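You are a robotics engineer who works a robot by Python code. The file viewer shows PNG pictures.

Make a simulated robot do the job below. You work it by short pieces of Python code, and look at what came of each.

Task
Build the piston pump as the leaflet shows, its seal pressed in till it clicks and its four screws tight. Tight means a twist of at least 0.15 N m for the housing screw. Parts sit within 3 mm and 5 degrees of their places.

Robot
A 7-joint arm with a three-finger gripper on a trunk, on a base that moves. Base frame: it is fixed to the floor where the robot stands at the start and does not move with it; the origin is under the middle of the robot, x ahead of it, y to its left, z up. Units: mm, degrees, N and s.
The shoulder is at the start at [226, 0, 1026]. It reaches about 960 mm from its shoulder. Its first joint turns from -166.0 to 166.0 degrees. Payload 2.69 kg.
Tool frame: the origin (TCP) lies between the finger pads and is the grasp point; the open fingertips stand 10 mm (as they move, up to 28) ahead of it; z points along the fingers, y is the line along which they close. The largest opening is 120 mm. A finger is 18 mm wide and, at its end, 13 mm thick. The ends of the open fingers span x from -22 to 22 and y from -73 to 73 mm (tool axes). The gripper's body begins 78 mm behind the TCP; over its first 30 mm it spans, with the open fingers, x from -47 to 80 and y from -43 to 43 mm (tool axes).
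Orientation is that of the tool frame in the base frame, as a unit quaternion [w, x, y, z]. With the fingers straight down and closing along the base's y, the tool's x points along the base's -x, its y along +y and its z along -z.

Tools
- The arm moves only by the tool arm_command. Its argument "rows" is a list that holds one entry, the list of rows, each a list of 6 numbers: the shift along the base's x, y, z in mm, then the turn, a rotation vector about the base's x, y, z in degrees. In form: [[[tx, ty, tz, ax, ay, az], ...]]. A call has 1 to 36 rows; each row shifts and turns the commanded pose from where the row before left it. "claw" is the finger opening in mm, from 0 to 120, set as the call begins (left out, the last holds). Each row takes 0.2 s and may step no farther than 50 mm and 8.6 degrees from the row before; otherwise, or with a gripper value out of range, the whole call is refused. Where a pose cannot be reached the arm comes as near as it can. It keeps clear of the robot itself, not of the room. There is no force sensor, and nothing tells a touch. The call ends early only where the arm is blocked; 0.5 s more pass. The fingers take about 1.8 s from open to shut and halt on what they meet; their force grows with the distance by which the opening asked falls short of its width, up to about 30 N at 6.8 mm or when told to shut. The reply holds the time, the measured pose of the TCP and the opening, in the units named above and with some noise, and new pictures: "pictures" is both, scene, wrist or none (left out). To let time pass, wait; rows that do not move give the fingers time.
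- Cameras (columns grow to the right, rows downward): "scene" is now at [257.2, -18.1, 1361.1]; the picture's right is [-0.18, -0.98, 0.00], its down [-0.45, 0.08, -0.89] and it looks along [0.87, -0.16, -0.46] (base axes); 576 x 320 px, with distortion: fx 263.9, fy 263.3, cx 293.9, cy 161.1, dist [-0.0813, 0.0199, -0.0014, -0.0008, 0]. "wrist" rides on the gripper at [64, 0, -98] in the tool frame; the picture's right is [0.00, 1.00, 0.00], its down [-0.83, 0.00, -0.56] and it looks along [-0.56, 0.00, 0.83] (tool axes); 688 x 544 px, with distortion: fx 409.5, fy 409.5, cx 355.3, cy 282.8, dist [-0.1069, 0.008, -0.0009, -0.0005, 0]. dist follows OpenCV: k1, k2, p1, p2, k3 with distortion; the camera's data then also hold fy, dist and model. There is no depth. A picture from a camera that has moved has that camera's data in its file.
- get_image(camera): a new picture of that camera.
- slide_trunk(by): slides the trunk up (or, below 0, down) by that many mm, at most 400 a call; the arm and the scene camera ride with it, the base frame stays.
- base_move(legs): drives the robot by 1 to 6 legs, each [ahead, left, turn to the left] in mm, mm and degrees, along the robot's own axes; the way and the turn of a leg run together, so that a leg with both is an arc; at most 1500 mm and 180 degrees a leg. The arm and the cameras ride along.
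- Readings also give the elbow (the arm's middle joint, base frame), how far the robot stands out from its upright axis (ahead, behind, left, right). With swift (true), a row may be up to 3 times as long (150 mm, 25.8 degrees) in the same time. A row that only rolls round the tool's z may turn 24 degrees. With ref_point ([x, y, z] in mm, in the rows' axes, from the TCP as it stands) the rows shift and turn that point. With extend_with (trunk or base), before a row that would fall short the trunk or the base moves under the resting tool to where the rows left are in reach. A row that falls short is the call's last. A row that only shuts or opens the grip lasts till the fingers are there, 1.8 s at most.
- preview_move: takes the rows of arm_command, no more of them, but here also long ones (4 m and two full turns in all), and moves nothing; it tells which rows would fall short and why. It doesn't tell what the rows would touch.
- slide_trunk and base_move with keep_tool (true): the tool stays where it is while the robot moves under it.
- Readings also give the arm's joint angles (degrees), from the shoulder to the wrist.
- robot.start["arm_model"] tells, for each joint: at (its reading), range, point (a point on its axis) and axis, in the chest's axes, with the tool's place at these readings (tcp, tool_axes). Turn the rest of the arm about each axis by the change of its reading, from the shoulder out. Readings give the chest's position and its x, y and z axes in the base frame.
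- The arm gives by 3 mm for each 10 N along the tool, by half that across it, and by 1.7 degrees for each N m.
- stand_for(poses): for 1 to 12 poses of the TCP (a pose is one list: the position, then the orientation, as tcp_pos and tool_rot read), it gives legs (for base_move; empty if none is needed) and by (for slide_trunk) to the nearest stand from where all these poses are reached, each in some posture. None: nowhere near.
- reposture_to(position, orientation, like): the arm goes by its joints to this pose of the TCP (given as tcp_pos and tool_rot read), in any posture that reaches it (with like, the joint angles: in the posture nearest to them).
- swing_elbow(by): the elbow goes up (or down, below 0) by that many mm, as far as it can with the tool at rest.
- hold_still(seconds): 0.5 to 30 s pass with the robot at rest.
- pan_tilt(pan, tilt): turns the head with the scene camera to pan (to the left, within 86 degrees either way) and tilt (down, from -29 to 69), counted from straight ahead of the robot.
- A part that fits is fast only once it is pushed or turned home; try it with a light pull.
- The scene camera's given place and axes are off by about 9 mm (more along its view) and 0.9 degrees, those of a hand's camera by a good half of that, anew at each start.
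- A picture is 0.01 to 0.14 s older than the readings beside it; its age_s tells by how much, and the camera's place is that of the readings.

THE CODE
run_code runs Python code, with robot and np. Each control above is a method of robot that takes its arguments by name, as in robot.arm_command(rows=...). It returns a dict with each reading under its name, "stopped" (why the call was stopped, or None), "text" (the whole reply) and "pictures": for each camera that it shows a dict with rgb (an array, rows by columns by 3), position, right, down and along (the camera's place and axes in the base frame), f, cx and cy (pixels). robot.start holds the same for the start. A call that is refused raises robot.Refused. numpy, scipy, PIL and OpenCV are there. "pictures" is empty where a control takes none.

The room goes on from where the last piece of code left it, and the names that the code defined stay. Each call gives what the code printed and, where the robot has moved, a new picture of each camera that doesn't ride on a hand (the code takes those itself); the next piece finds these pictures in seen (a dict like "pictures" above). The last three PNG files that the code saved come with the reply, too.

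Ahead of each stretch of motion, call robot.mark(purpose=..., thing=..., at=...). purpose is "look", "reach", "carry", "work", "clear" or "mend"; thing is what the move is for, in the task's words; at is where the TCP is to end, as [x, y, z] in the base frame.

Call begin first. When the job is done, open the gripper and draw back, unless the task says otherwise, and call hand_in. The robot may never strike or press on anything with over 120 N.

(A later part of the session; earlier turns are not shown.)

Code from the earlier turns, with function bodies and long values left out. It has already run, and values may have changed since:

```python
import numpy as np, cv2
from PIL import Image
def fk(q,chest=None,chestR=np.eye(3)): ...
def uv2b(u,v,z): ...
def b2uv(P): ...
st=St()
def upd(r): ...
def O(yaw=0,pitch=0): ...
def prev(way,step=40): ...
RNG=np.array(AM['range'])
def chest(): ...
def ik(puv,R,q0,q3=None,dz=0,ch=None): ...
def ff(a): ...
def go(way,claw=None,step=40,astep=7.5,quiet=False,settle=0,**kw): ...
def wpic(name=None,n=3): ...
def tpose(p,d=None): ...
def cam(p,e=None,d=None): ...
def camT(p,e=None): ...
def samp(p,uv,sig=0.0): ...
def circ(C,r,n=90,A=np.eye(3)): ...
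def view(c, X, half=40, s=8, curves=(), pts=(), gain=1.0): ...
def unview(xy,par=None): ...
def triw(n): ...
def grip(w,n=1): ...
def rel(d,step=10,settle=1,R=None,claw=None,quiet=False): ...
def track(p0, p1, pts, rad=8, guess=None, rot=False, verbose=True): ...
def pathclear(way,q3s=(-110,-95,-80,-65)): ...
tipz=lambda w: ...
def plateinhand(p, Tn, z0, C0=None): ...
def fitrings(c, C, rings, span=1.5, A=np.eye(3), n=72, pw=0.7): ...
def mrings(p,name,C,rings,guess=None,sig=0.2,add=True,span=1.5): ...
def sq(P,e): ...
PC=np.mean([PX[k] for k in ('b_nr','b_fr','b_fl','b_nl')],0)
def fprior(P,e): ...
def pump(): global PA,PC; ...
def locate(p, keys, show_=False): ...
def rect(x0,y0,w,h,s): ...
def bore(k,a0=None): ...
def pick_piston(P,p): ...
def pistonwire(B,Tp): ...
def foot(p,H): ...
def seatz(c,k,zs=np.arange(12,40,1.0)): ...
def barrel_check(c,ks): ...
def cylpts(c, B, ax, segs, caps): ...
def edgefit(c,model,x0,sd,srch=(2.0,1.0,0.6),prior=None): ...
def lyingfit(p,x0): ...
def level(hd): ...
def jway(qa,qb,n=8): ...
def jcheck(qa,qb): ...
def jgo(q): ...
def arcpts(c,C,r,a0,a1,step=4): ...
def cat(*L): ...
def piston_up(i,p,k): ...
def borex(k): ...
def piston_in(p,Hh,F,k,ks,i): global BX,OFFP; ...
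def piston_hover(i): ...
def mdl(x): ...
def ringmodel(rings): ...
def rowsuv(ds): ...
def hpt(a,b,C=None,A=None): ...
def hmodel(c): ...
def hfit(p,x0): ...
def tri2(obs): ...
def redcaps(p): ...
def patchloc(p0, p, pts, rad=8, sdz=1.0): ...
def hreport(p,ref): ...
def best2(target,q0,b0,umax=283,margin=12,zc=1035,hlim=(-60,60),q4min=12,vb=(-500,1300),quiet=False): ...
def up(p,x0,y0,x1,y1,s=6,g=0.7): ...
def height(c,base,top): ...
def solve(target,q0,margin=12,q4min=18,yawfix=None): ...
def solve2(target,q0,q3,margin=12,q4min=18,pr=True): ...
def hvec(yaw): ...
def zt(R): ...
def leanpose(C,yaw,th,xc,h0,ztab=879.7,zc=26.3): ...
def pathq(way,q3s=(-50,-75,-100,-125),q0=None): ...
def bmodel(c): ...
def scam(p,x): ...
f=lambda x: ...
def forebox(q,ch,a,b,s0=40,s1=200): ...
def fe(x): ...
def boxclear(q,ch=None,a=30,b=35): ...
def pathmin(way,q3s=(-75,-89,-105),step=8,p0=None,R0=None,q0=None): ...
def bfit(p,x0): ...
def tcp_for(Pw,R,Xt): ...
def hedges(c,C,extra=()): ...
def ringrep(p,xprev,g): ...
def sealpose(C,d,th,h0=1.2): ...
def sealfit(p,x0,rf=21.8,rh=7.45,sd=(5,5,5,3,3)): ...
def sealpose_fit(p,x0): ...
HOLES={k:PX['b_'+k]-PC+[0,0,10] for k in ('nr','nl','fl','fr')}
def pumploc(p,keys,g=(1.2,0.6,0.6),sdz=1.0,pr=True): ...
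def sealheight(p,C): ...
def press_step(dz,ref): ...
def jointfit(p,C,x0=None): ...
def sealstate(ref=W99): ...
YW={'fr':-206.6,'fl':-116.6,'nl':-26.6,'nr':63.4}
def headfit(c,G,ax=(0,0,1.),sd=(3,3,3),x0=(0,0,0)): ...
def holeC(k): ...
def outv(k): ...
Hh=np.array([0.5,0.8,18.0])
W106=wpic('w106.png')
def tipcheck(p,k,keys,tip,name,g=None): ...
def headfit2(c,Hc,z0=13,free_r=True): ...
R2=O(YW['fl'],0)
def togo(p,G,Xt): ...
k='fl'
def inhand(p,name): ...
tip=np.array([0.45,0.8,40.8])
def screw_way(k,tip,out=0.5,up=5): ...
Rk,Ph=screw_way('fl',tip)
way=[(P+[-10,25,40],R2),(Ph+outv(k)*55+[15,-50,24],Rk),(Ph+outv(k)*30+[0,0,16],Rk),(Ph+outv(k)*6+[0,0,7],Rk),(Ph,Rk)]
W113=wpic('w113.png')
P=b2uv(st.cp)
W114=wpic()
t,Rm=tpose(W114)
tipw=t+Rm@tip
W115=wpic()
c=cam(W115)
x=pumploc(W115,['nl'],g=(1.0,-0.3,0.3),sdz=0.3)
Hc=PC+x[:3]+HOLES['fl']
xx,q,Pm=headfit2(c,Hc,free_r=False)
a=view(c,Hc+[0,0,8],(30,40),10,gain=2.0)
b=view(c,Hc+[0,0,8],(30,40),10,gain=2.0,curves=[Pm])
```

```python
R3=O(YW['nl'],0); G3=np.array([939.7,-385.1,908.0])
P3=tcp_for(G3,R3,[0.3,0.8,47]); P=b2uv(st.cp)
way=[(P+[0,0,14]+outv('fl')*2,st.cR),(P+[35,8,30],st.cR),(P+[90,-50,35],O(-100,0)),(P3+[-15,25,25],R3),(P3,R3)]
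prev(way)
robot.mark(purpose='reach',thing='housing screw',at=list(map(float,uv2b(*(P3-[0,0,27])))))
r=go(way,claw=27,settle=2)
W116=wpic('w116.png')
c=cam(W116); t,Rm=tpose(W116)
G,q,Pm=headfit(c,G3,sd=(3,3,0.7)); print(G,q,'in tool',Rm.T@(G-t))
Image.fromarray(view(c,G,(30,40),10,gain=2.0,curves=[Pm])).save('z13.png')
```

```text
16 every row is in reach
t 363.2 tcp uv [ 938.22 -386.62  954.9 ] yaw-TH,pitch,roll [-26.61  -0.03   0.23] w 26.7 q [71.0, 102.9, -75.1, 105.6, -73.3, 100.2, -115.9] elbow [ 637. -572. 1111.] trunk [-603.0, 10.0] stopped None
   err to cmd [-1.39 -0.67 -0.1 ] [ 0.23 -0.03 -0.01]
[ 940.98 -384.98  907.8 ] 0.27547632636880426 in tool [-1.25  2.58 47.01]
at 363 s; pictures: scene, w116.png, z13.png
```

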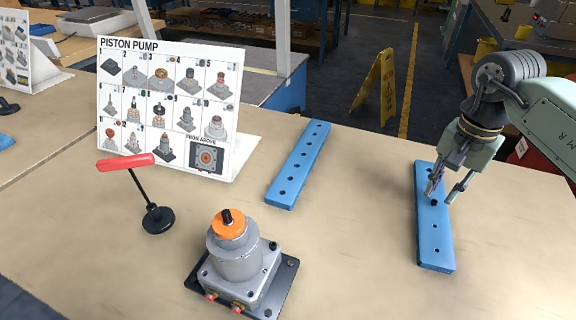

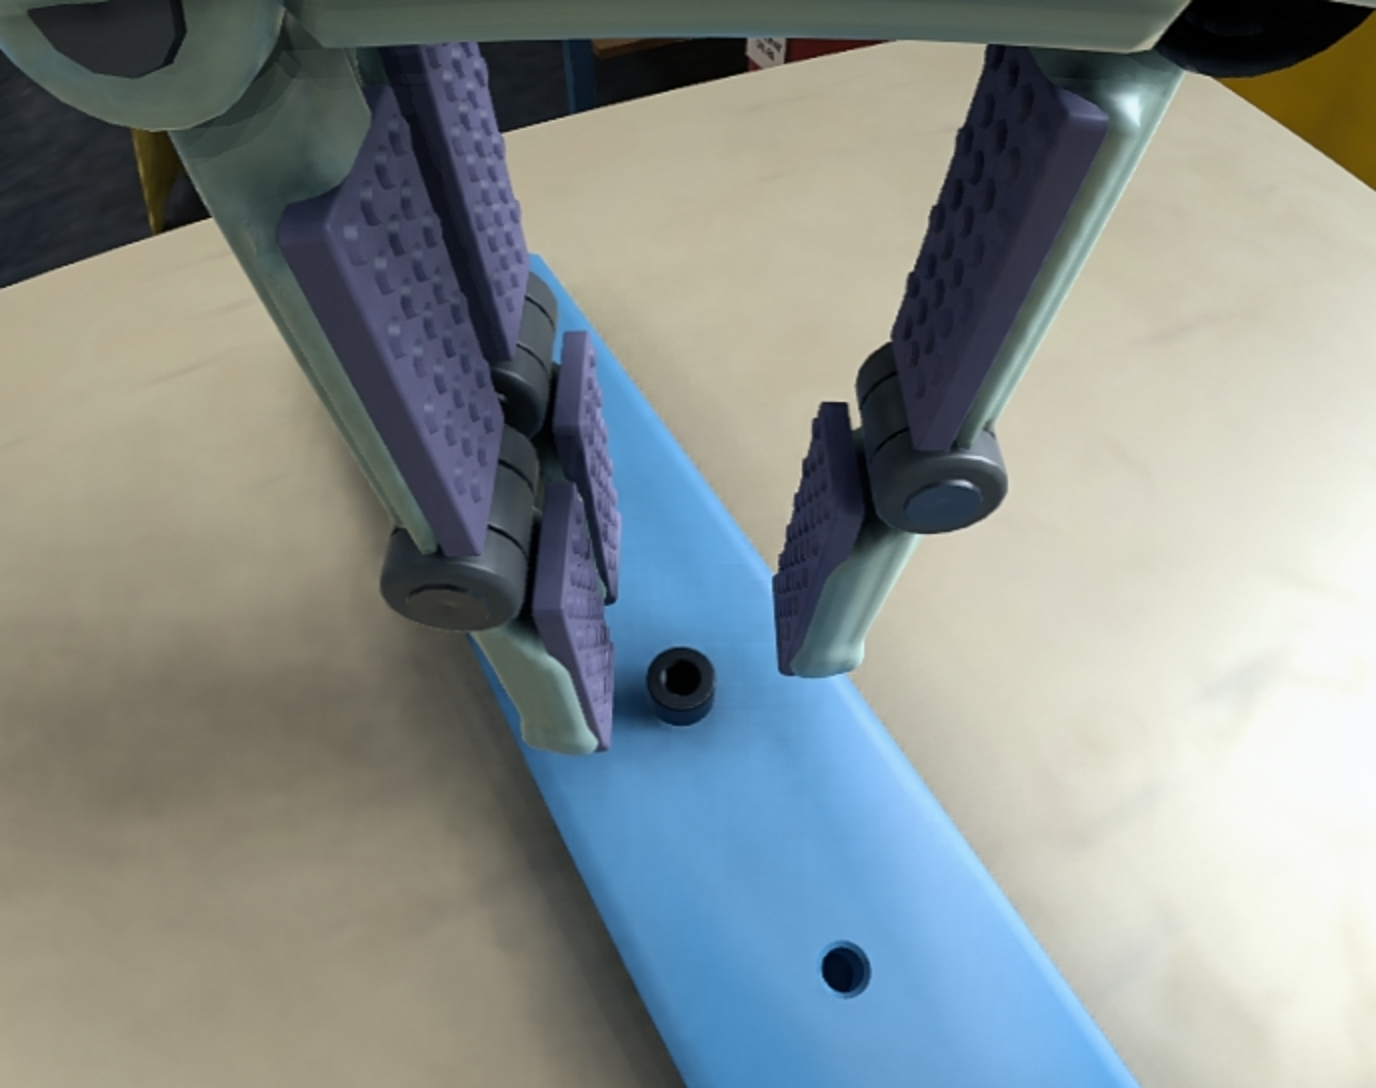

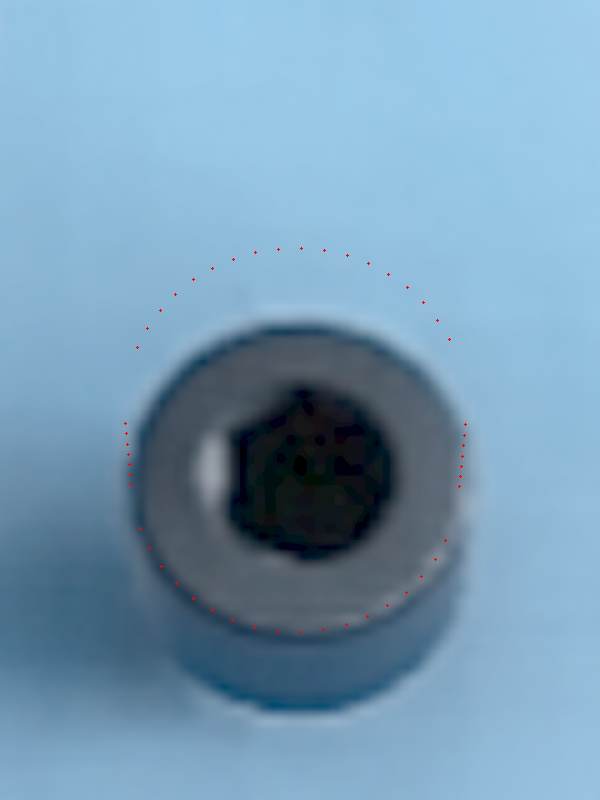

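```python
G,q,Pm=headfit(c,G+Rm@[3.2,0,0],sd=(3,3,0.5)); print(G,q,'in tool',Rm.T@(G-t))
Image.fromarray(view(c,G,(30,40),10,gain=2.0,curves=[Pm])).save('z14.png')
```

```text
[ 937.94 -383.69  907.93] 0.08450976814938566 in tool [ 2.04  2.38 46.88]
at 363 s; pictures: z14.png
```

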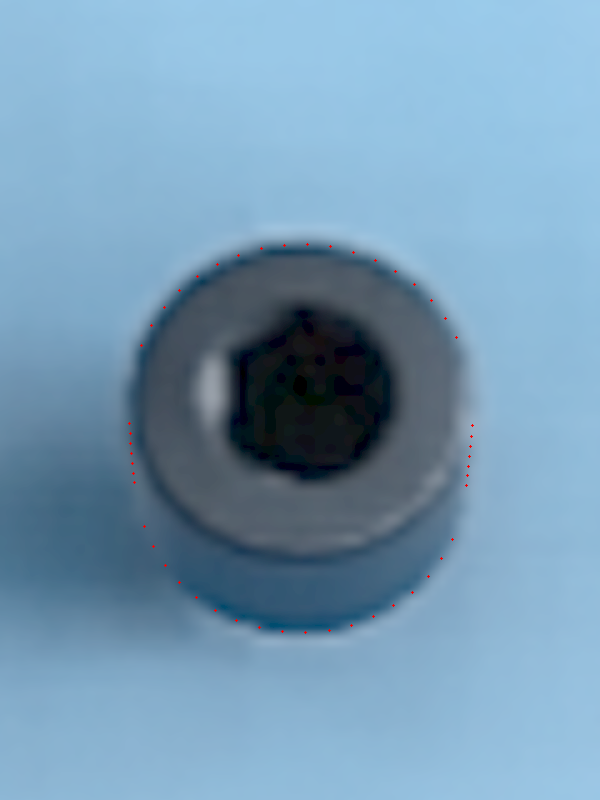

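```python
Gt=Rm.T@(G-t)
d=G-(t+Rm@np.array([0.3,0.8,Gt[2]])); d[2]=928.5-b2uv(st.cp)[2]
d[:2]+=0.4*b2uv(st.p-st.cp)[:2]
print(d)
r=rel(d,step=14,settle=1)
W117=wpic(); c=cam(W117); t,Rm=tpose(W117)
G,q,Pm=headfit(c,G,sd=(3,3,0.7)); Gt=Rm.T@(G-t); print(G,q,'in tool',Gt)
Image.fromarray(view(c,G,(60,50),8,gain=2.0,curves=[Pm])).save('z15.png')
if abs(Gt[0]-0.3)<1.0 and abs(Gt[1]-0.8)<0.9 and q<0.25:
    grip(8.3,1)
    k='nl'; Rk,Ph=screw_way(k,tip)
    robot.mark(purpose='carry',thing='housing screw',at=list(map(float,uv2b(*(Ph-[0,0,10])))))
    r=rel([0,0,22],step=8)
    W118=wpic(); Gh,tip=inhand(W118,'z16.png')
```

```text
[ -1.41   1.92 -26.5 ]
t 364.1 tcp uv [ 938.46 -385.34  927.9 ] yaw-TH,pitch,roll [-26.61   0.23   0.03] w 26.7 q [71.3, 101.1, -77.4, 107.6, -75.6, 98.3, -115.1] elbow [ 639. -574. 1103.] trunk [-603.0, 10.0] stopped None
   err to cmd [ 0.26 -1.31 -0.6 ] [-0.03 -0.23 -0.01]
[ 937.84 -382.75  908.18] 0.18896632622204793 in tool [ 1.11  1.41 20.02]
grip 11.6 t 365.3 err [ 0.03 -0.87 -0.5 ]
t 366.4 tcp uv [ 937.88 -383.51  950.8 ] yaw-TH,pitch,roll [-26.61   0.23   0.03] w 11.6 q [71.0, 102.6, -75.5, 106.3, -73.8, 99.9, -115.4] elbow [ 638. -576. 1115.] trunk [-603.0, 10.0] stopped None
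   err to cmd [-0.32  0.52  0.3 ] [-0.03 -0.23 -0.01]
head [ 0.11  0.74 19.59] 0.1326506876426498 tip [0.44 1.25] 0.2449995279156092
at 366 s; pictures: scene, z15.png, z16.png
```

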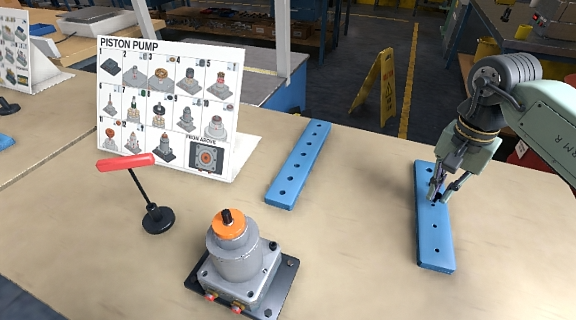

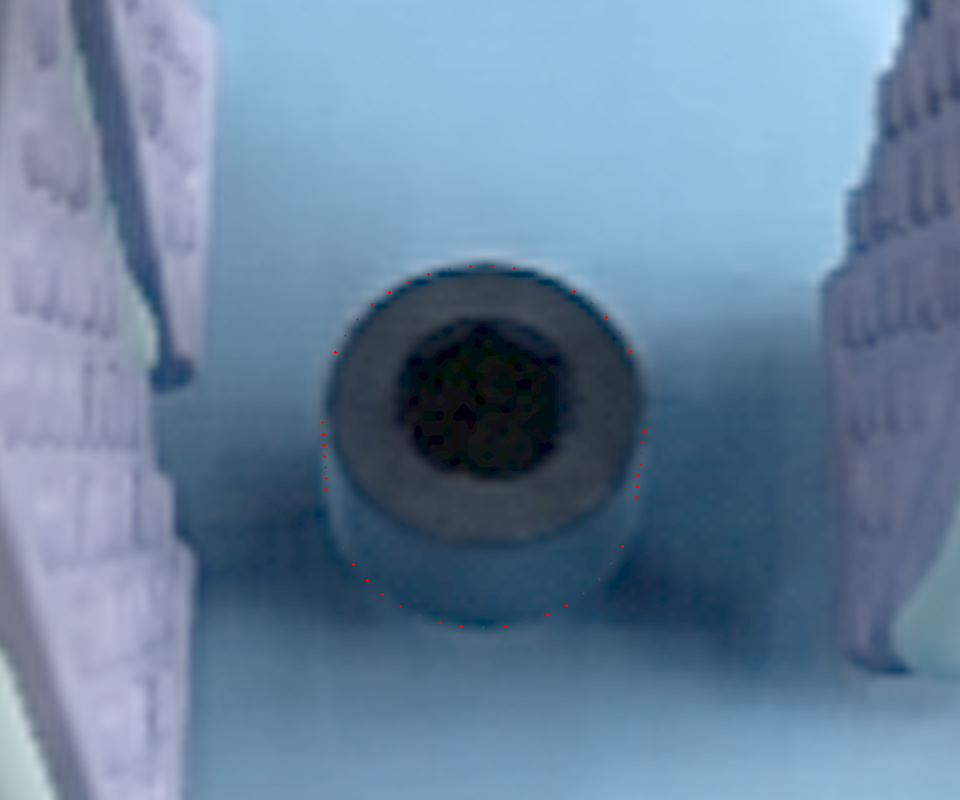

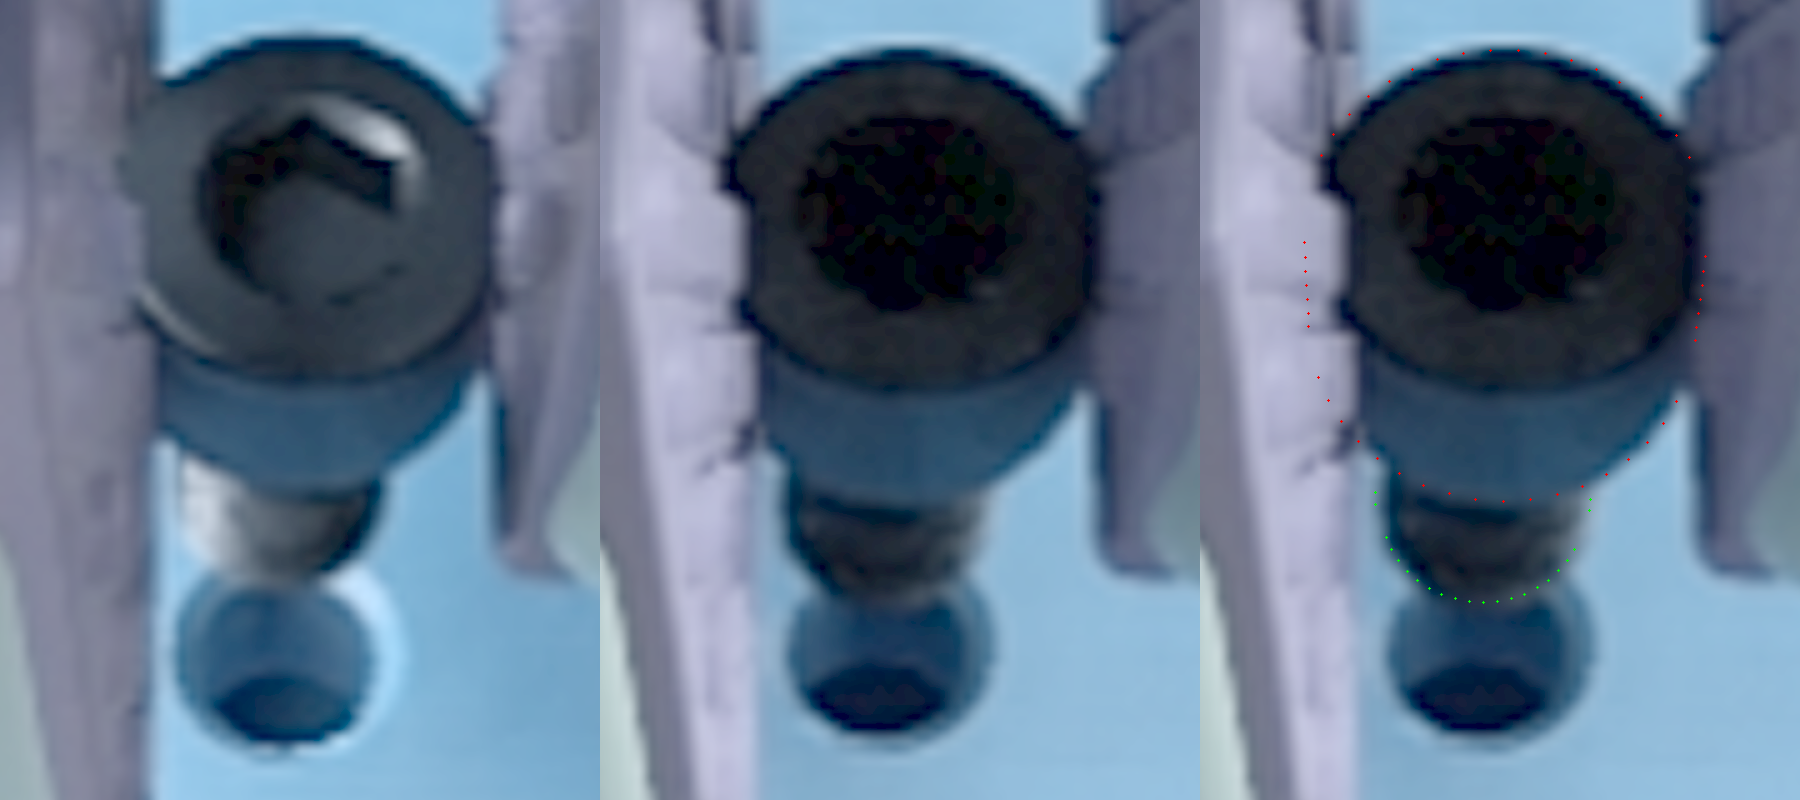

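```python
tip=np.array([0.6,1.25,41.4]); k='nl'
Rk,Ph=screw_way(k,tip); P=b2uv(st.cp)
way=[(P+[-12,25,40],R3),(np.array([775,-55,1008.]),R3),(np.array([732,8,1008.]),Rk),(np.array([668,22,1004.]),Rk),(Ph+outv(k)*22+[10,6,16],Rk),(Ph+outv(k)*6+[0,0,7],Rk),(Ph,Rk)]
prev(way); print(Ph)
```

```text
17 every row is in reach
[630.47 -27.17 978.4 ]
at 366 s; pictures: scene
```

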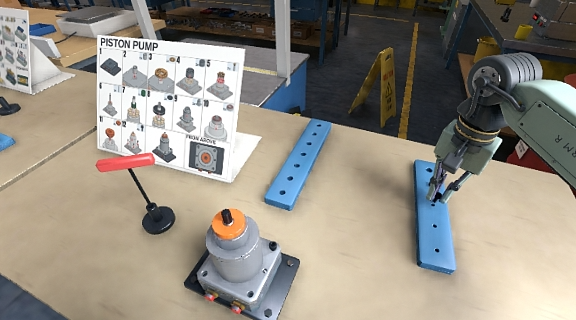

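```python
r=go(way,settle=2)
W119=wpic('w119.png')
c=cam(W119); t,Rm=tpose(W119)
x=pumploc(W119,['nr'],g=(0.9,-0.3,0.4),sdz=0.3)
Hc=PC+x[:3]+HOLES['nl']; tipw=t+Rm@tip; print(Hc-tipw, t)
a=view(c,Hc+[0,0,8],(30,40),10,gain=2.0)
b=view(c,Hc+[0,0,8],(30,40),10,gain=2.0,curves=[circ(Hc,5),circ(Hc-[0,0,.8],4.2),circ(tipw,3.7)])
Hf=PC+x[:3]+HOLES['nr']
d=view(c,Hf,(20,40),10,gain=2.0,curves=[circ(Hf,5),circ(Hf-[0,0,.8],4.2)])
Image.fromarray(np.hstack([a,b,d])).save('z17.png')
```

```text
t 370.3 tcp uv [627.75 -26.96 976.1 ] yaw-TH,pitch,roll [-26.73   2.28   0.21] w 11.6 q [17.1, 111.0, -59.1, 138.4, -54.5, 94.8, -25.5] elbow [ 816. -325. 1175.] trunk [-603.0, 10.0] stopped None
   err to cmd [-2.73  0.2  -2.3 ] [ 0.12 -0.33 -0.12]
pump offset [ 0.28 -0.57  0.4  -0.01] res px 0.0
[ 1.57 -0.85 -4.63] [628.89 -27.19 977.42]
at 370 s; pictures: scene, w119.png, z17.png
```

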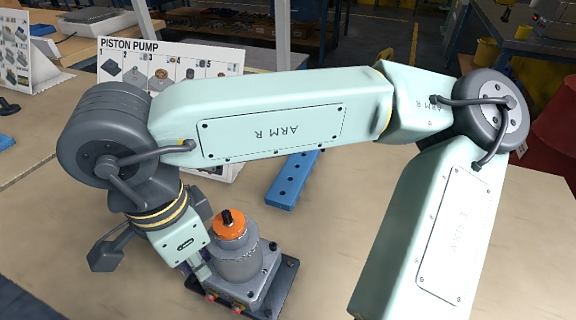

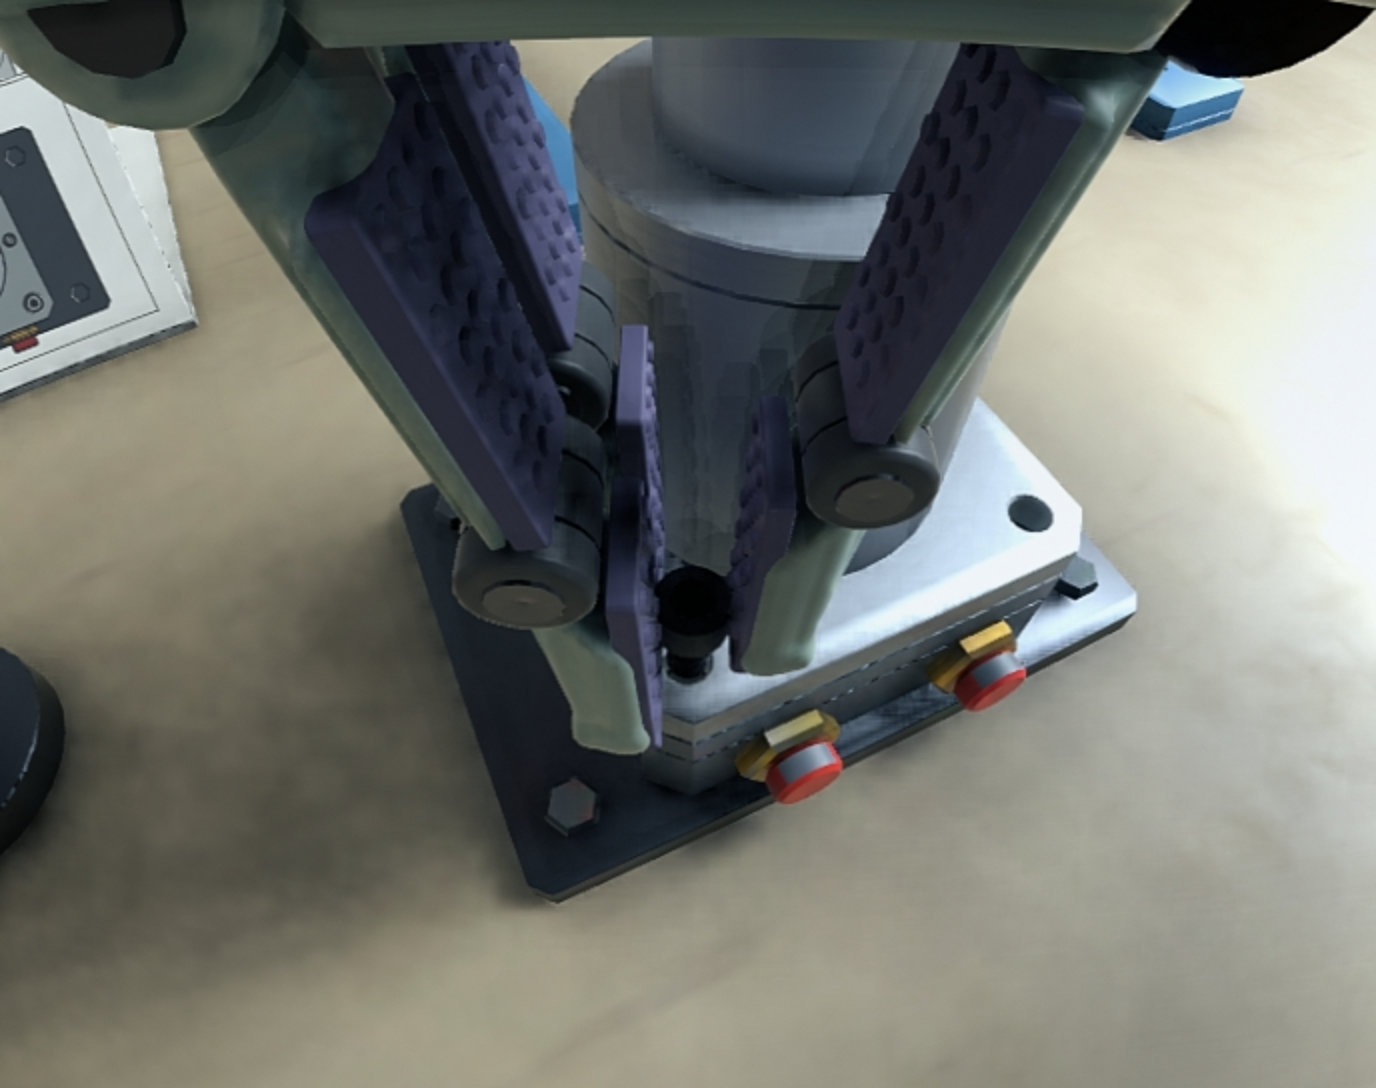

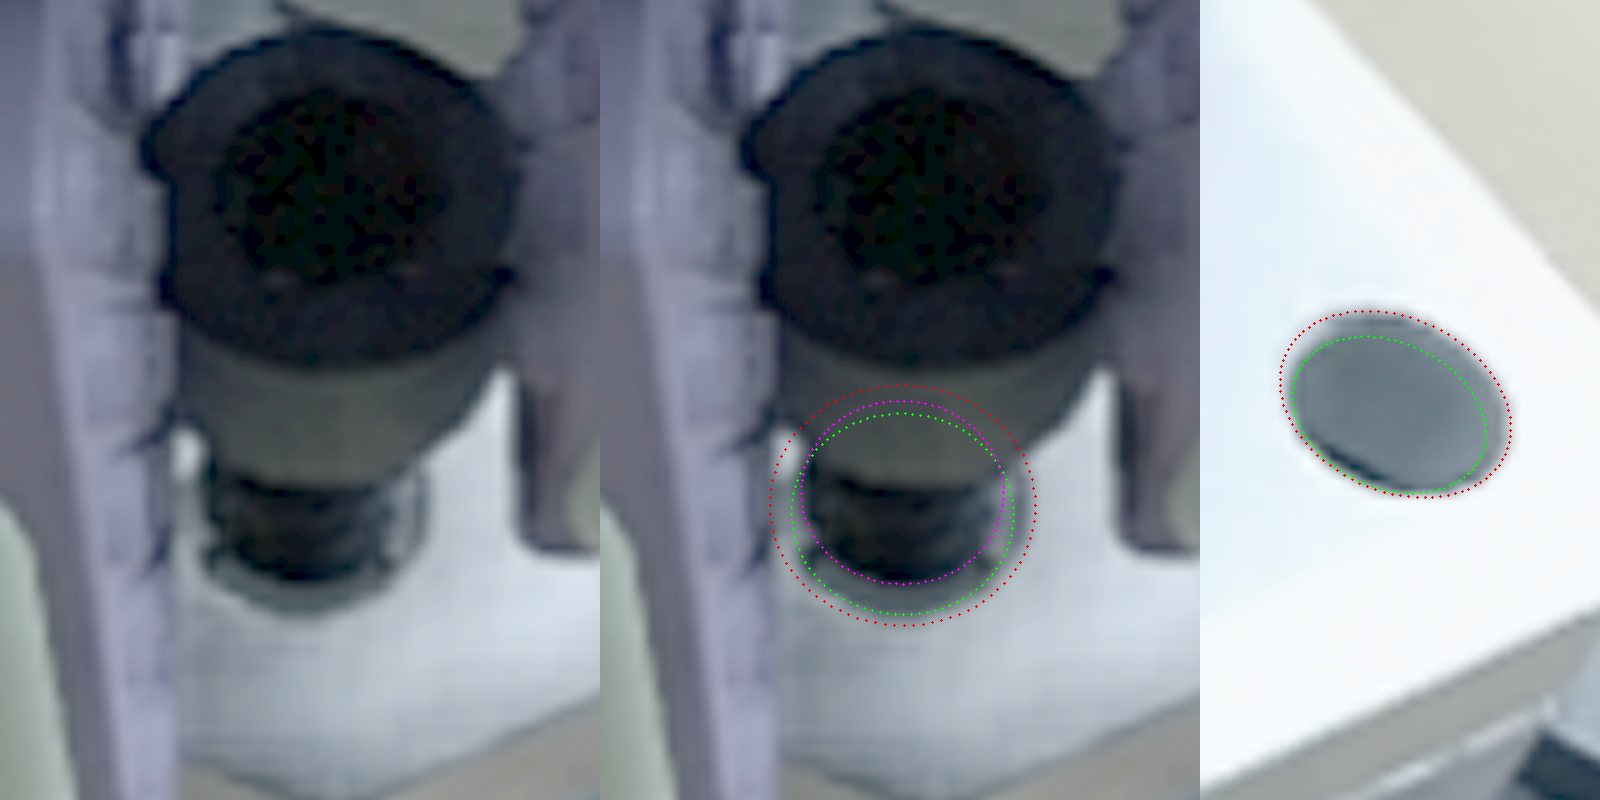

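```python
r=rel([1.25,-0.75,-2.6],step=5,settle=2)
W120=wpic()
def tipcheck(p,k,other,tip,name,g=(0.5,-0.4,0.4)):
    c=cam(p); t,Rm=tpose(p)
    x=pumploc(p,other,g=g,sdz=0.3)
    Hc=PC+x[:3]+HOLES[k]; tipw=t+Rm@tip; print('hole-tip',Hc-tipw,'tool',t)
    a=view(c,Hc+[0,0,8],(30,40),10,gain=2.0)
    b=view(c,Hc+[0,0,8],(30,40),10,gain=2.0,curves=[circ(Hc,5),circ(Hc-[0,0,.8],4.2),circ(tipw,3.7)])
    Image.fromarray(np.hstack([a,b])).save(name); return Hc-tipw
dd=tipcheck(W120,'nl',['nr'],tip,'z18.png')
```

```text
t 371.0 tcp uv [630.37 -26.53 975.  ] yaw-TH,pitch,roll [-26.73   2.3    0.1 ] w 11.6 q [17.2, 110.8, -59.4, 138.5, -54.8, 94.8, -25.7] elbow [ 818. -328. 1170.] trunk [-603.0, 10.0] stopped None
   err to cmd [-1.36  1.39 -0.8 ] [ 0.01 -0.32 -0.12]
pump offset [ 0.78 -0.4   0.4   0.  ] res px 0.0
hole-tip [ 0.21 -0.1  -2.43] tool [630.75 -27.71 975.23]
at 371 s; pictures: scene, z18.png
```

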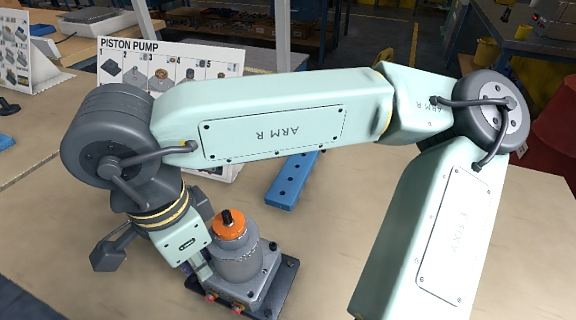

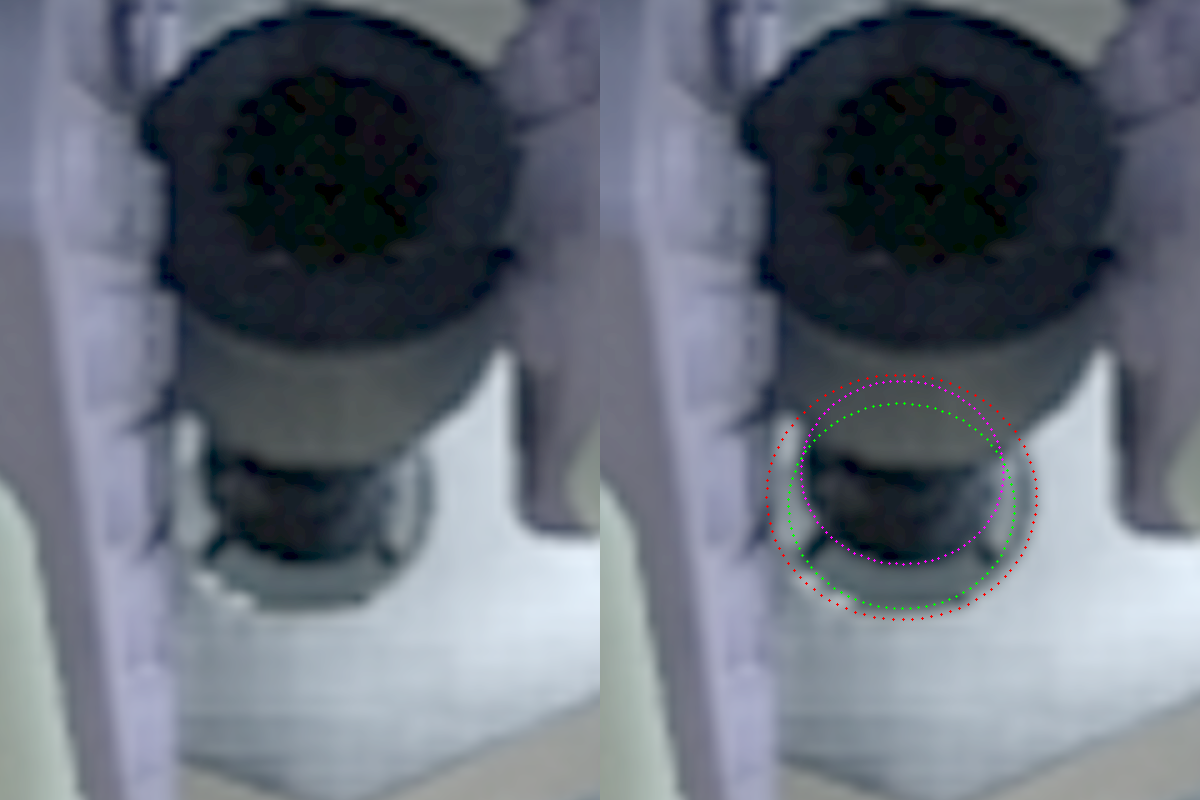

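```python
r=rel([0,-0.1,-8.0],step=5,settle=2)
W121=wpic()
c=cam(W121); t,Rm=tpose(W121)
x=pumploc(W121,['nr'],g=(0.8,-0.3,0.4),sdz=0.3)
Hc=PC+x[:3]+HOLES['nl']; tipw=t+Rm@tip; print(Hc-tipw, t)
a=view(camT(W120),Hh+[0,0,14],(30,40),10,gain=2.0);b=view(camT(W121),Hh+[0,0,14],(30,40),10,gain=2.0)
Image.fromarray(np.hstack([a,b])).save('z19.png')
```

```text
t 372.1 tcp uv [630.48 -27.57 967.1 ] yaw-TH,pitch,roll [-26.73   2.3    0.1 ] w 11.6 q [17.3, 110.4, -60.5, 139.4, -55.8, 94.1, -25.5] elbow [ 821. -323. 1169.] trunk [-603.0, 10.0] stopped None
   err to cmd [-1.24  0.45 -0.7 ] [ 0.01 -0.32 -0.12]
pump offset [ 0.56 -0.21  0.4  -0.01] res px 0.0
[-0.21  0.39  5.29] [630.96 -28.01 967.5 ]
at 372 s; pictures: scene, z19.png
```

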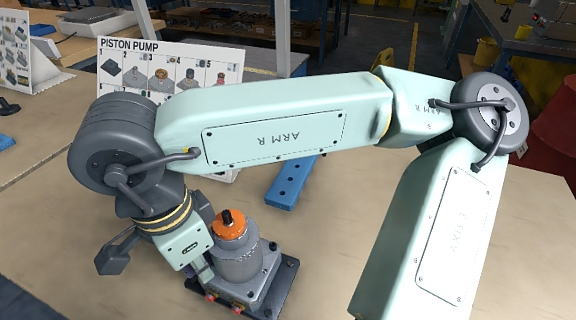

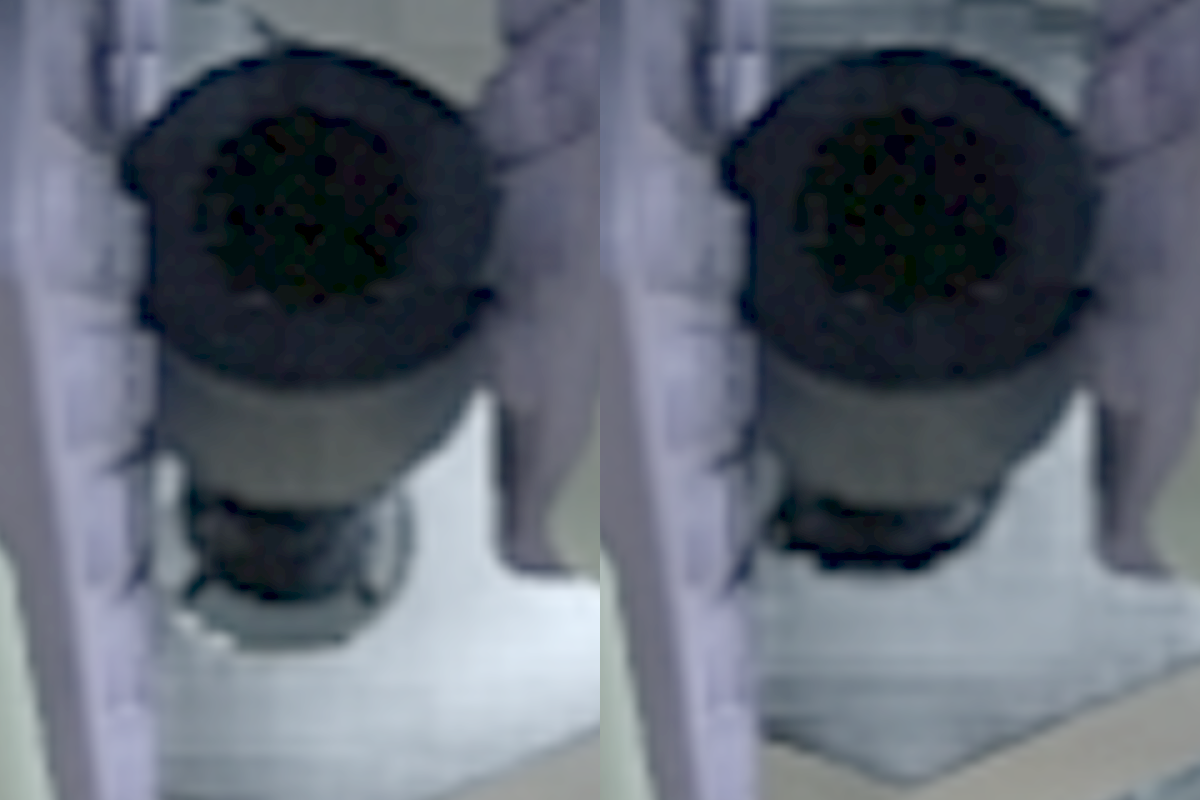

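```python
robot.mark(purpose='clear',thing='housing screw',at=list(map(float,st.cp)))
grip(21,1)
W122=wpic()
c=cam(W122)
x=pumploc(W122,['nr'],g=(0.6,-0.3,0.3),sdz=0.3)
Hc=PC+x[:3]+HOLES['nl']
xx,q,Pm=headfit2(c,Hc,free_r=False); print(xx,q)
a=view(c,Hc+[0,0,8],(30,40),10,gain=2.0)
b=view(c,Hc+[0,0,8],(30,40),10,gain=2.0,curves=[Pm])
Image.fromarray(np.hstack([a,b])).save('z20.png')
print(st.r.keys())
```

```text
grip 20.7 t 372.7 err [-1.16  0.33 -0.6 ]
pump offset [ 0.64 -0.4   0.3   0.  ] res px 0.0
[ 0.    0.36 12.64  6.4   8.  ] 0.20191089232406803
dict_keys(['stopped', 'text', 't', 'tcp_pos', 'tool_rot', 'grip_width', 'joint angles', 'elbow', "joints allow a turn about the tool's z of", 'trunk travel left (down, up)', 'robot x, y, heading', 'stands out', 'chest position', 'chest axes', 'head pan, tilt', 'pictures'])
at 373 s; pictures: scene, z20.png
```

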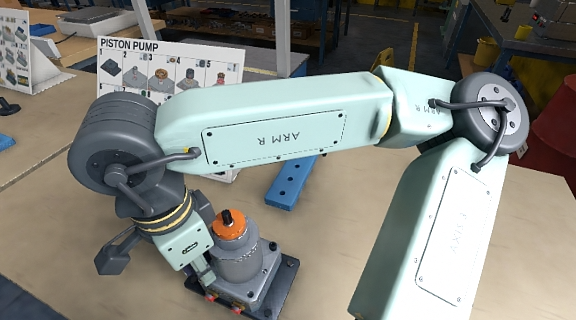

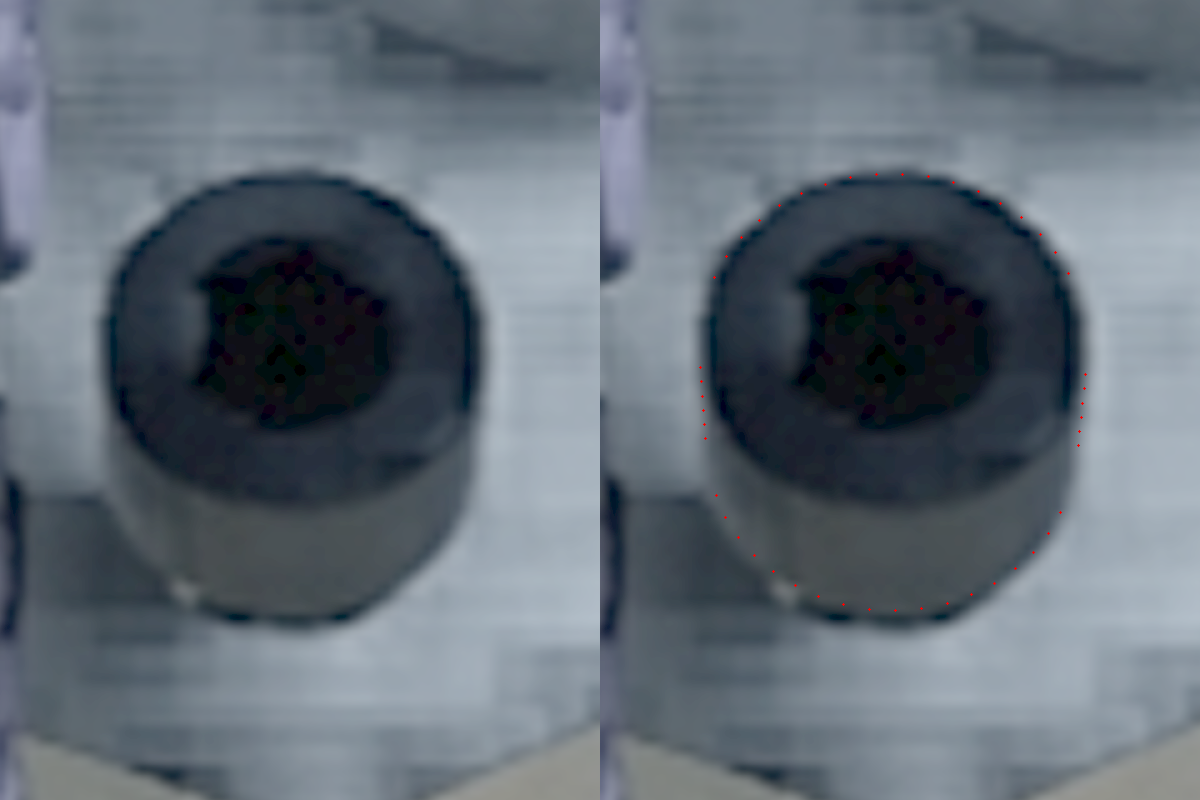

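```python
R4=O(-26.6,0); G4=np.array([994.0,-380.0,908.0])
P4=tcp_for(G4,R4,[0.3,0.8,47]); P=b2uv(st.cp)
way=[(P+[0,0,14]+outv('nl')*2,st.cR),(P+[2,30,30],st.cR),(np.array([680,22,1004.]),R4),(np.array([735,6,1006.]),R4),(np.array([785,-55,1006.]),R4),(P4+[0,0,35],R4)]
prev(way)
# check the near right hole with the trunk 35 mm lower
Rn,Pn=screw_way('nr',tip)
for PP in (Pn-[0,0,11],Pn+outv('nr')*8+[0,0,8],Pn+[0,-35,22],Pn+[60,-70,30]):
    q,e,el=ik(PP,Rn,[40,105,-55,140,-50,90,-120],-55,dz=-35); print(q,round(e,2),el)
print(RNG.T)
```

```text
17 every row is in reach
[  43.69  114.55  -45.7   144.64  -41.62   90.55 -131.92] 2.83 [ 739.55 -457.25 1164.39]
[  43.58  114.37  -42.23  142.95  -38.69   93.42 -131.34] 3.83 [ 738.81 -457.83 1164.75]
[  52.04  113.39  -38.26  142.5   -35.33   96.   -138.15] 5.03 [ 706.21 -494.6  1160.78]
[  70.41  118.09  -43.43  137.65  -37.52   93.2  -161.86] 3.31 [ 617.57 -535.43 1184.54]
[[-164.  -66. -147.    2. -164. -115. -172.]
 [ 164.  124.  147.  147.  164.  115.  172.]]
at 373 s; pictures: scene
```

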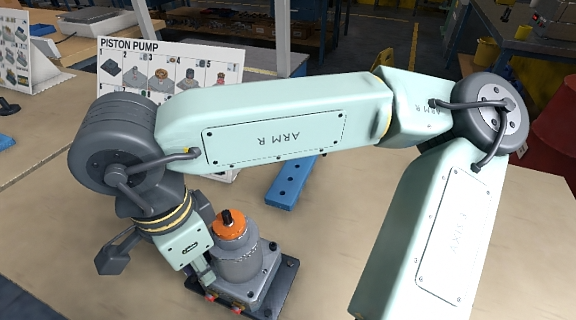

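```python
for p,pts in ((W106,[(0,412),(305,312)]),(W113,[(1052,250),(1376,550)])):
    c=cam(p)
    for a in pts:
        try: print(c.on(ff(a),879.7))
        except Exception as e: print(c.on(ff(*a),879.7))
print(st.r['stands out'], b2uv(np.array(st.r['chest position'])))
t_,T_,pts=fk(st.q,*chest()); print([b2uv(x).round() for x in pts])
```

```text
[ 489.65 -281.28  879.7 ]
[ 493.77 -164.3   879.7 ]
[ 492.61 -146.14  879.7 ]
[498.91  10.3  879.7 ]
[631.0, 306.0, 306.0, 306.0] [ 393.83 -254.47 1027.4 ]
[array([ 494., -255., 1127.]), array([ 494., -255., 1027.]), array([ 590., -286., 1065.]), array([ 819., -327., 1169.]), array([ 772., -219., 1193.]), array([ 622.,  -25., 1202.]), array([ 625.,  -26., 1132.])]
at 373 s; pictures: none, as the robot has not moved
```

```python
robot.mark(purpose='reach',thing='housing screw',at=list(map(float,uv2b(*(P4-[0,0,27])))))
r=go(way,claw=27)
p_before=st.p.copy()
r=robot.slide_trunk(by=-35); upd(r); print(r['text'])
print('moved',st.p-p_before)
st.cp=st.cp-np.array([0,0,35.]); print('err',b2uv(st.p-st.cp))
W123=wpic('w123.png')
c=cam(W123); t,Rm=tpose(W123)
def headfind(c,G0,Rm,sdz=0.6):
    best=None
    for a in (-3,0,3):
        for b in (-2,0,2):
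            G,q,Pm=headfit(c,G0+Rm@[a,b,0],sd=(3,3,sdz))
            Pq,Nq=cylpts(c,G-[0,0,8],np.array([0,0,1.]),[(1,7.5,6.4)],[(7.6,6.4,-1),(0.3,6.4,1)])
            s=np.median(samp(c.p,c.proj(Pq+0.6*Nq),0.5).sum(-1)-samp(c.p,c.proj(Pq-0.6*Nq),0.5).sum(-1))+np.percentile(samp(c.p,c.proj(Pq+0.6*Nq),0.5).sum(-1)-samp(c.p,c.proj(Pq-0.6*Nq),0.5).sum(-1),20)
            if best is None or s>best[0]: best=(s,G,q,Pm)
    return best[1:]
G,q,Pm=headfind(c,G4,Rm); print(G,q,'in tool',Rm.T@(G-t))
Image.fromarray(view(c,G,(30,40),10,gain=2.0,curves=[Pm])).save('z21.png')
```

```text
t 376.6 tcp uv [ 992.34 -380.89  989.5 ] yaw-TH,pitch,roll [-26.61  -0.26   0.19] w 26.8 q [62.6, 107.3, -77.1, 91.7, -71.8, 101.8, -120.7] elbow [ 678. -545. 1143.] trunk [-603.0, 10.0] stopped None
   err to cmd [-1.57 -0.04 -0.5 ] [ 0.26  0.19 -0.01]
t: 377.6
tcp_pos: [1044.8, -195.1, 955.9]
tool_rot: [0.0, 0.142, 0.99, 0.0]
grip_width: 26.8
joint angles: [62.7, 107.1, -77.1, 92.0, -72.0, 101.7, -120.4]
elbow: [766.6, -411.6, 1107.5]
trunk travel left (down, up): [-568.0, 45.0]
robot x, y, heading: [309.3, -198.3, 10.2]
stands out: [775.0, 306.0, 306.0, 359.0]
chest position: [433.3, -178.3, 993.2]
chest axes: [[0.9846, 0.1747, 0.0001], [-0.1747, 0.9846, 0.0], [-0.0001, 0.0, 1.0]]
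head pan, tilt: [22.1, 42.0]
moved [  0.    0.4 -33.6]
err [-1.49  0.35  0.9 ]
[ 997.11 -381.45  907.88] 0.21408526286856716 in tool [-3.93  2.1  47.35]
at 378 s; pictures: scene, w123.png, z21.png
```

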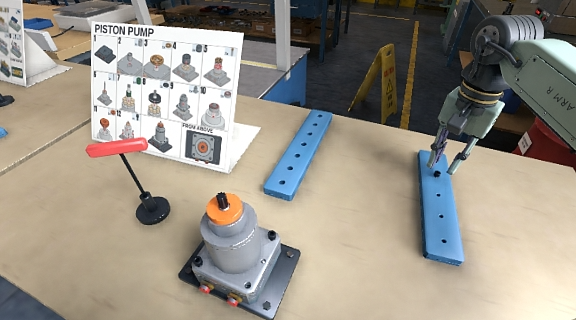

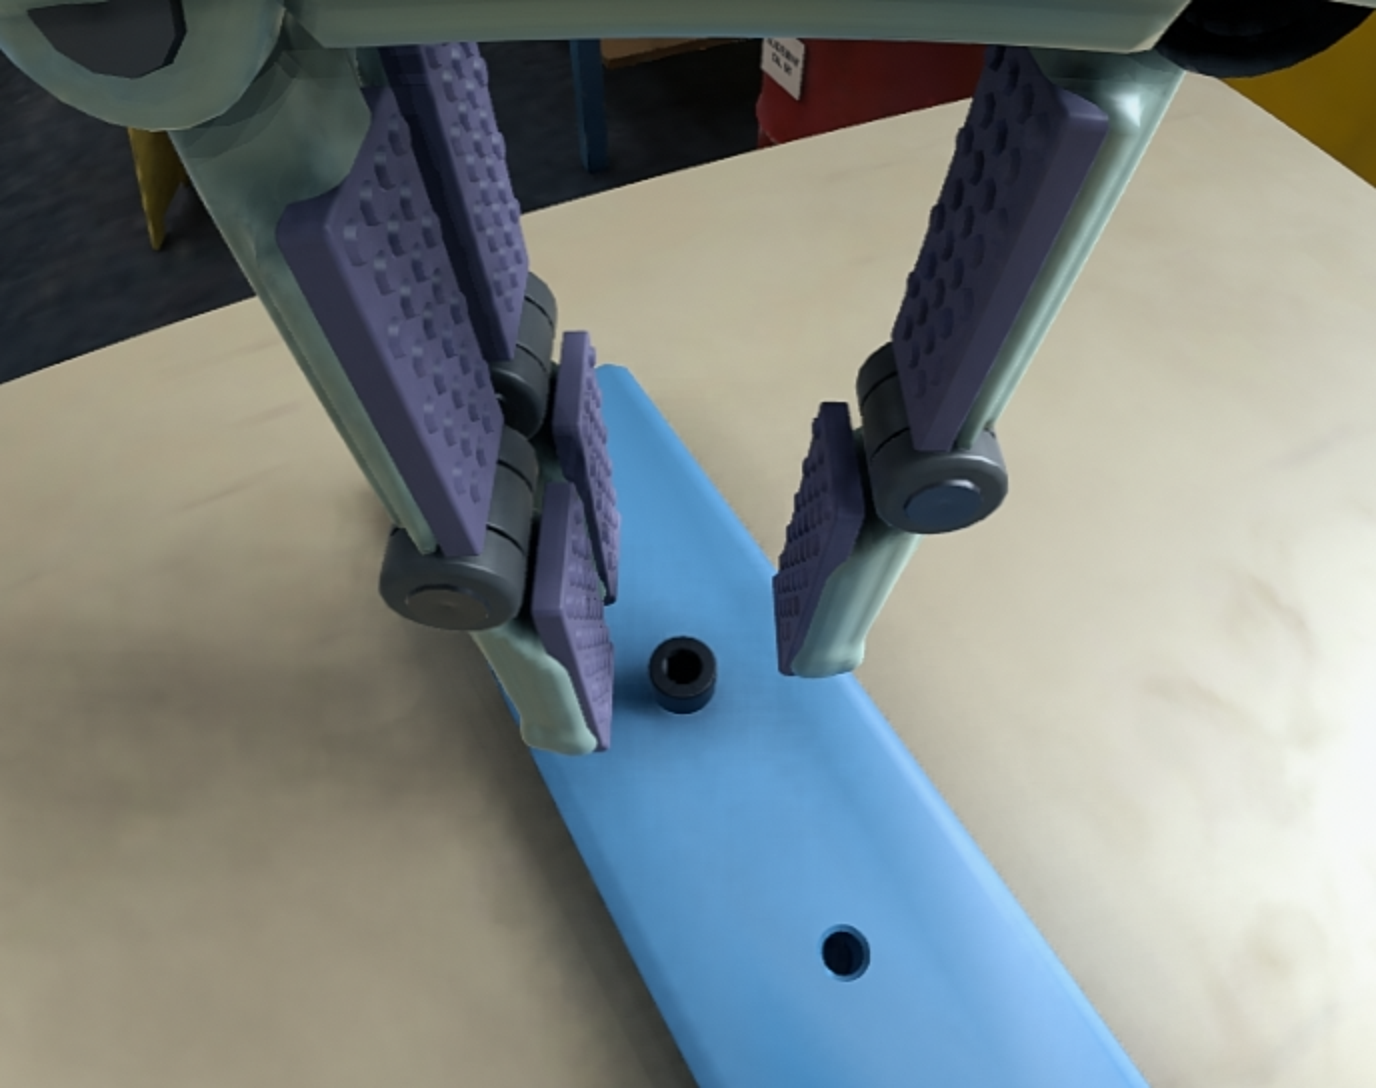

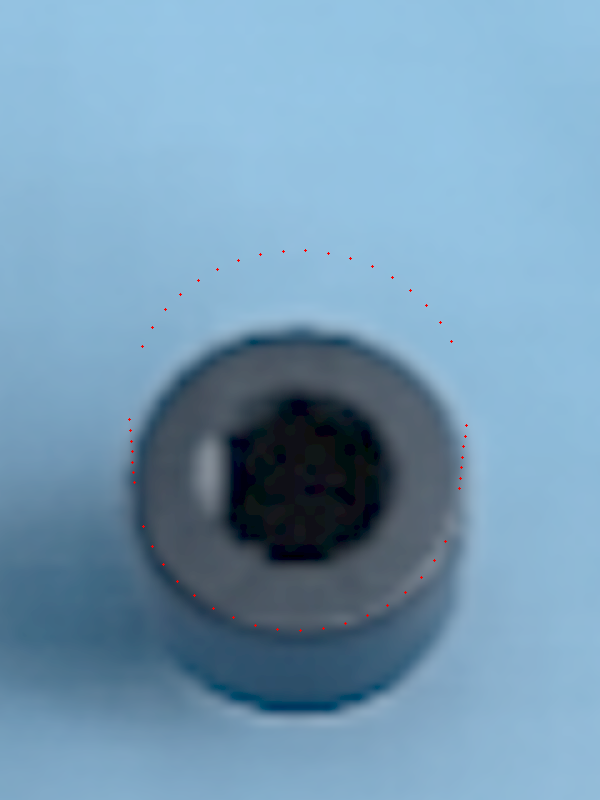

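```python
G,q,Pm=headfit(c,G+Rm@[3.4,0,0],sd=(3,3,0.5)); Gt=Rm.T@(G-t); print(G,q,'in tool',Gt)
a=view(c,G,(30,40),10,gain=2.0,curves=[Pm])
assert q<0.15 and abs(Gt[0]+0.6)<0.8
d=G-(t+Rm@np.array([0.3,0.8,Gt[2]])); d[2]=928.3-b2uv(st.cp)[2]
d[:2]+=0.3*b2uv(st.p-st.cp)[:2]
print(d)
r=rel(d,step=14,settle=1)
W124=wpic(); c=cam(W124); t,Rm=tpose(W124)
G,q,Pm=headfit(c,G,sd=(3,3,0.7)); Gt=Rm.T@(G-t); print(G,q,'in tool',Gt)
Image.fromarray(np.hstack([a,view(c,G,(60,50),8,gain=2.0,curves=[Pm])])).save('z22.png')
if abs(Gt[0]-0.3)<1.0 and abs(Gt[1]-0.8)<0.9 and q<0.25:
    grip(8.3,1)
    k='nr'; Rk,Ph=screw_way(k,tip)
    robot.mark(purpose='carry',thing='housing screw',at=list(map(float,uv2b(*(Ph-[0,0,10])))))
    r=rel([0,0,22],step=8)
    W125=wpic(); Gh,tip=inhand(W125,'z23.png')
```

```text
[ 994.06 -379.96  907.76] 0.08161662831380265 in tool [-0.53  2.06 47.47]
[  0.86   0.85 -26.7 ]
t 378.6 tcp uv [ 993.44 -380.49  927.6 ] yaw-TH,pitch,roll [-26.73  -0.     0.  ] w 26.8 q [63.0, 105.1, -78.9, 94.0, -73.9, 99.6, -119.7] elbow [ 679. -548. 1091.] trunk [-568.0, 45.0] stopped None
   err to cmd [-1.34 -0.49 -0.7 ] [-0.   -0.   -0.13]
[ 994.17 -379.17  908.07] 0.152482634910217 in tool [ 0.55  1.23 19.5 ]
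grip 11.1 t 379.7 err [-1.93 -0.38 -1.1 ]
t 380.8 tcp uv [ 993.59 -379.09  950.5 ] yaw-TH,pitch,roll [-26.73  -0.     0.  ] w 11.1 q [62.5, 106.7, -77.4, 92.3, -72.4, 101.4, -120.2] elbow [ 682. -545. 1105.] trunk [-568.0, 45.0] stopped None
   err to cmd [-1.18  0.91  0.2 ] [-0.   -0.   -0.13]
head [ 0.06  0.9  19.18] 0.19513889236016302 tip [0.04 0.79] 0.14284835098936777
at 381 s; pictures: scene, z22.png, z23.png
```

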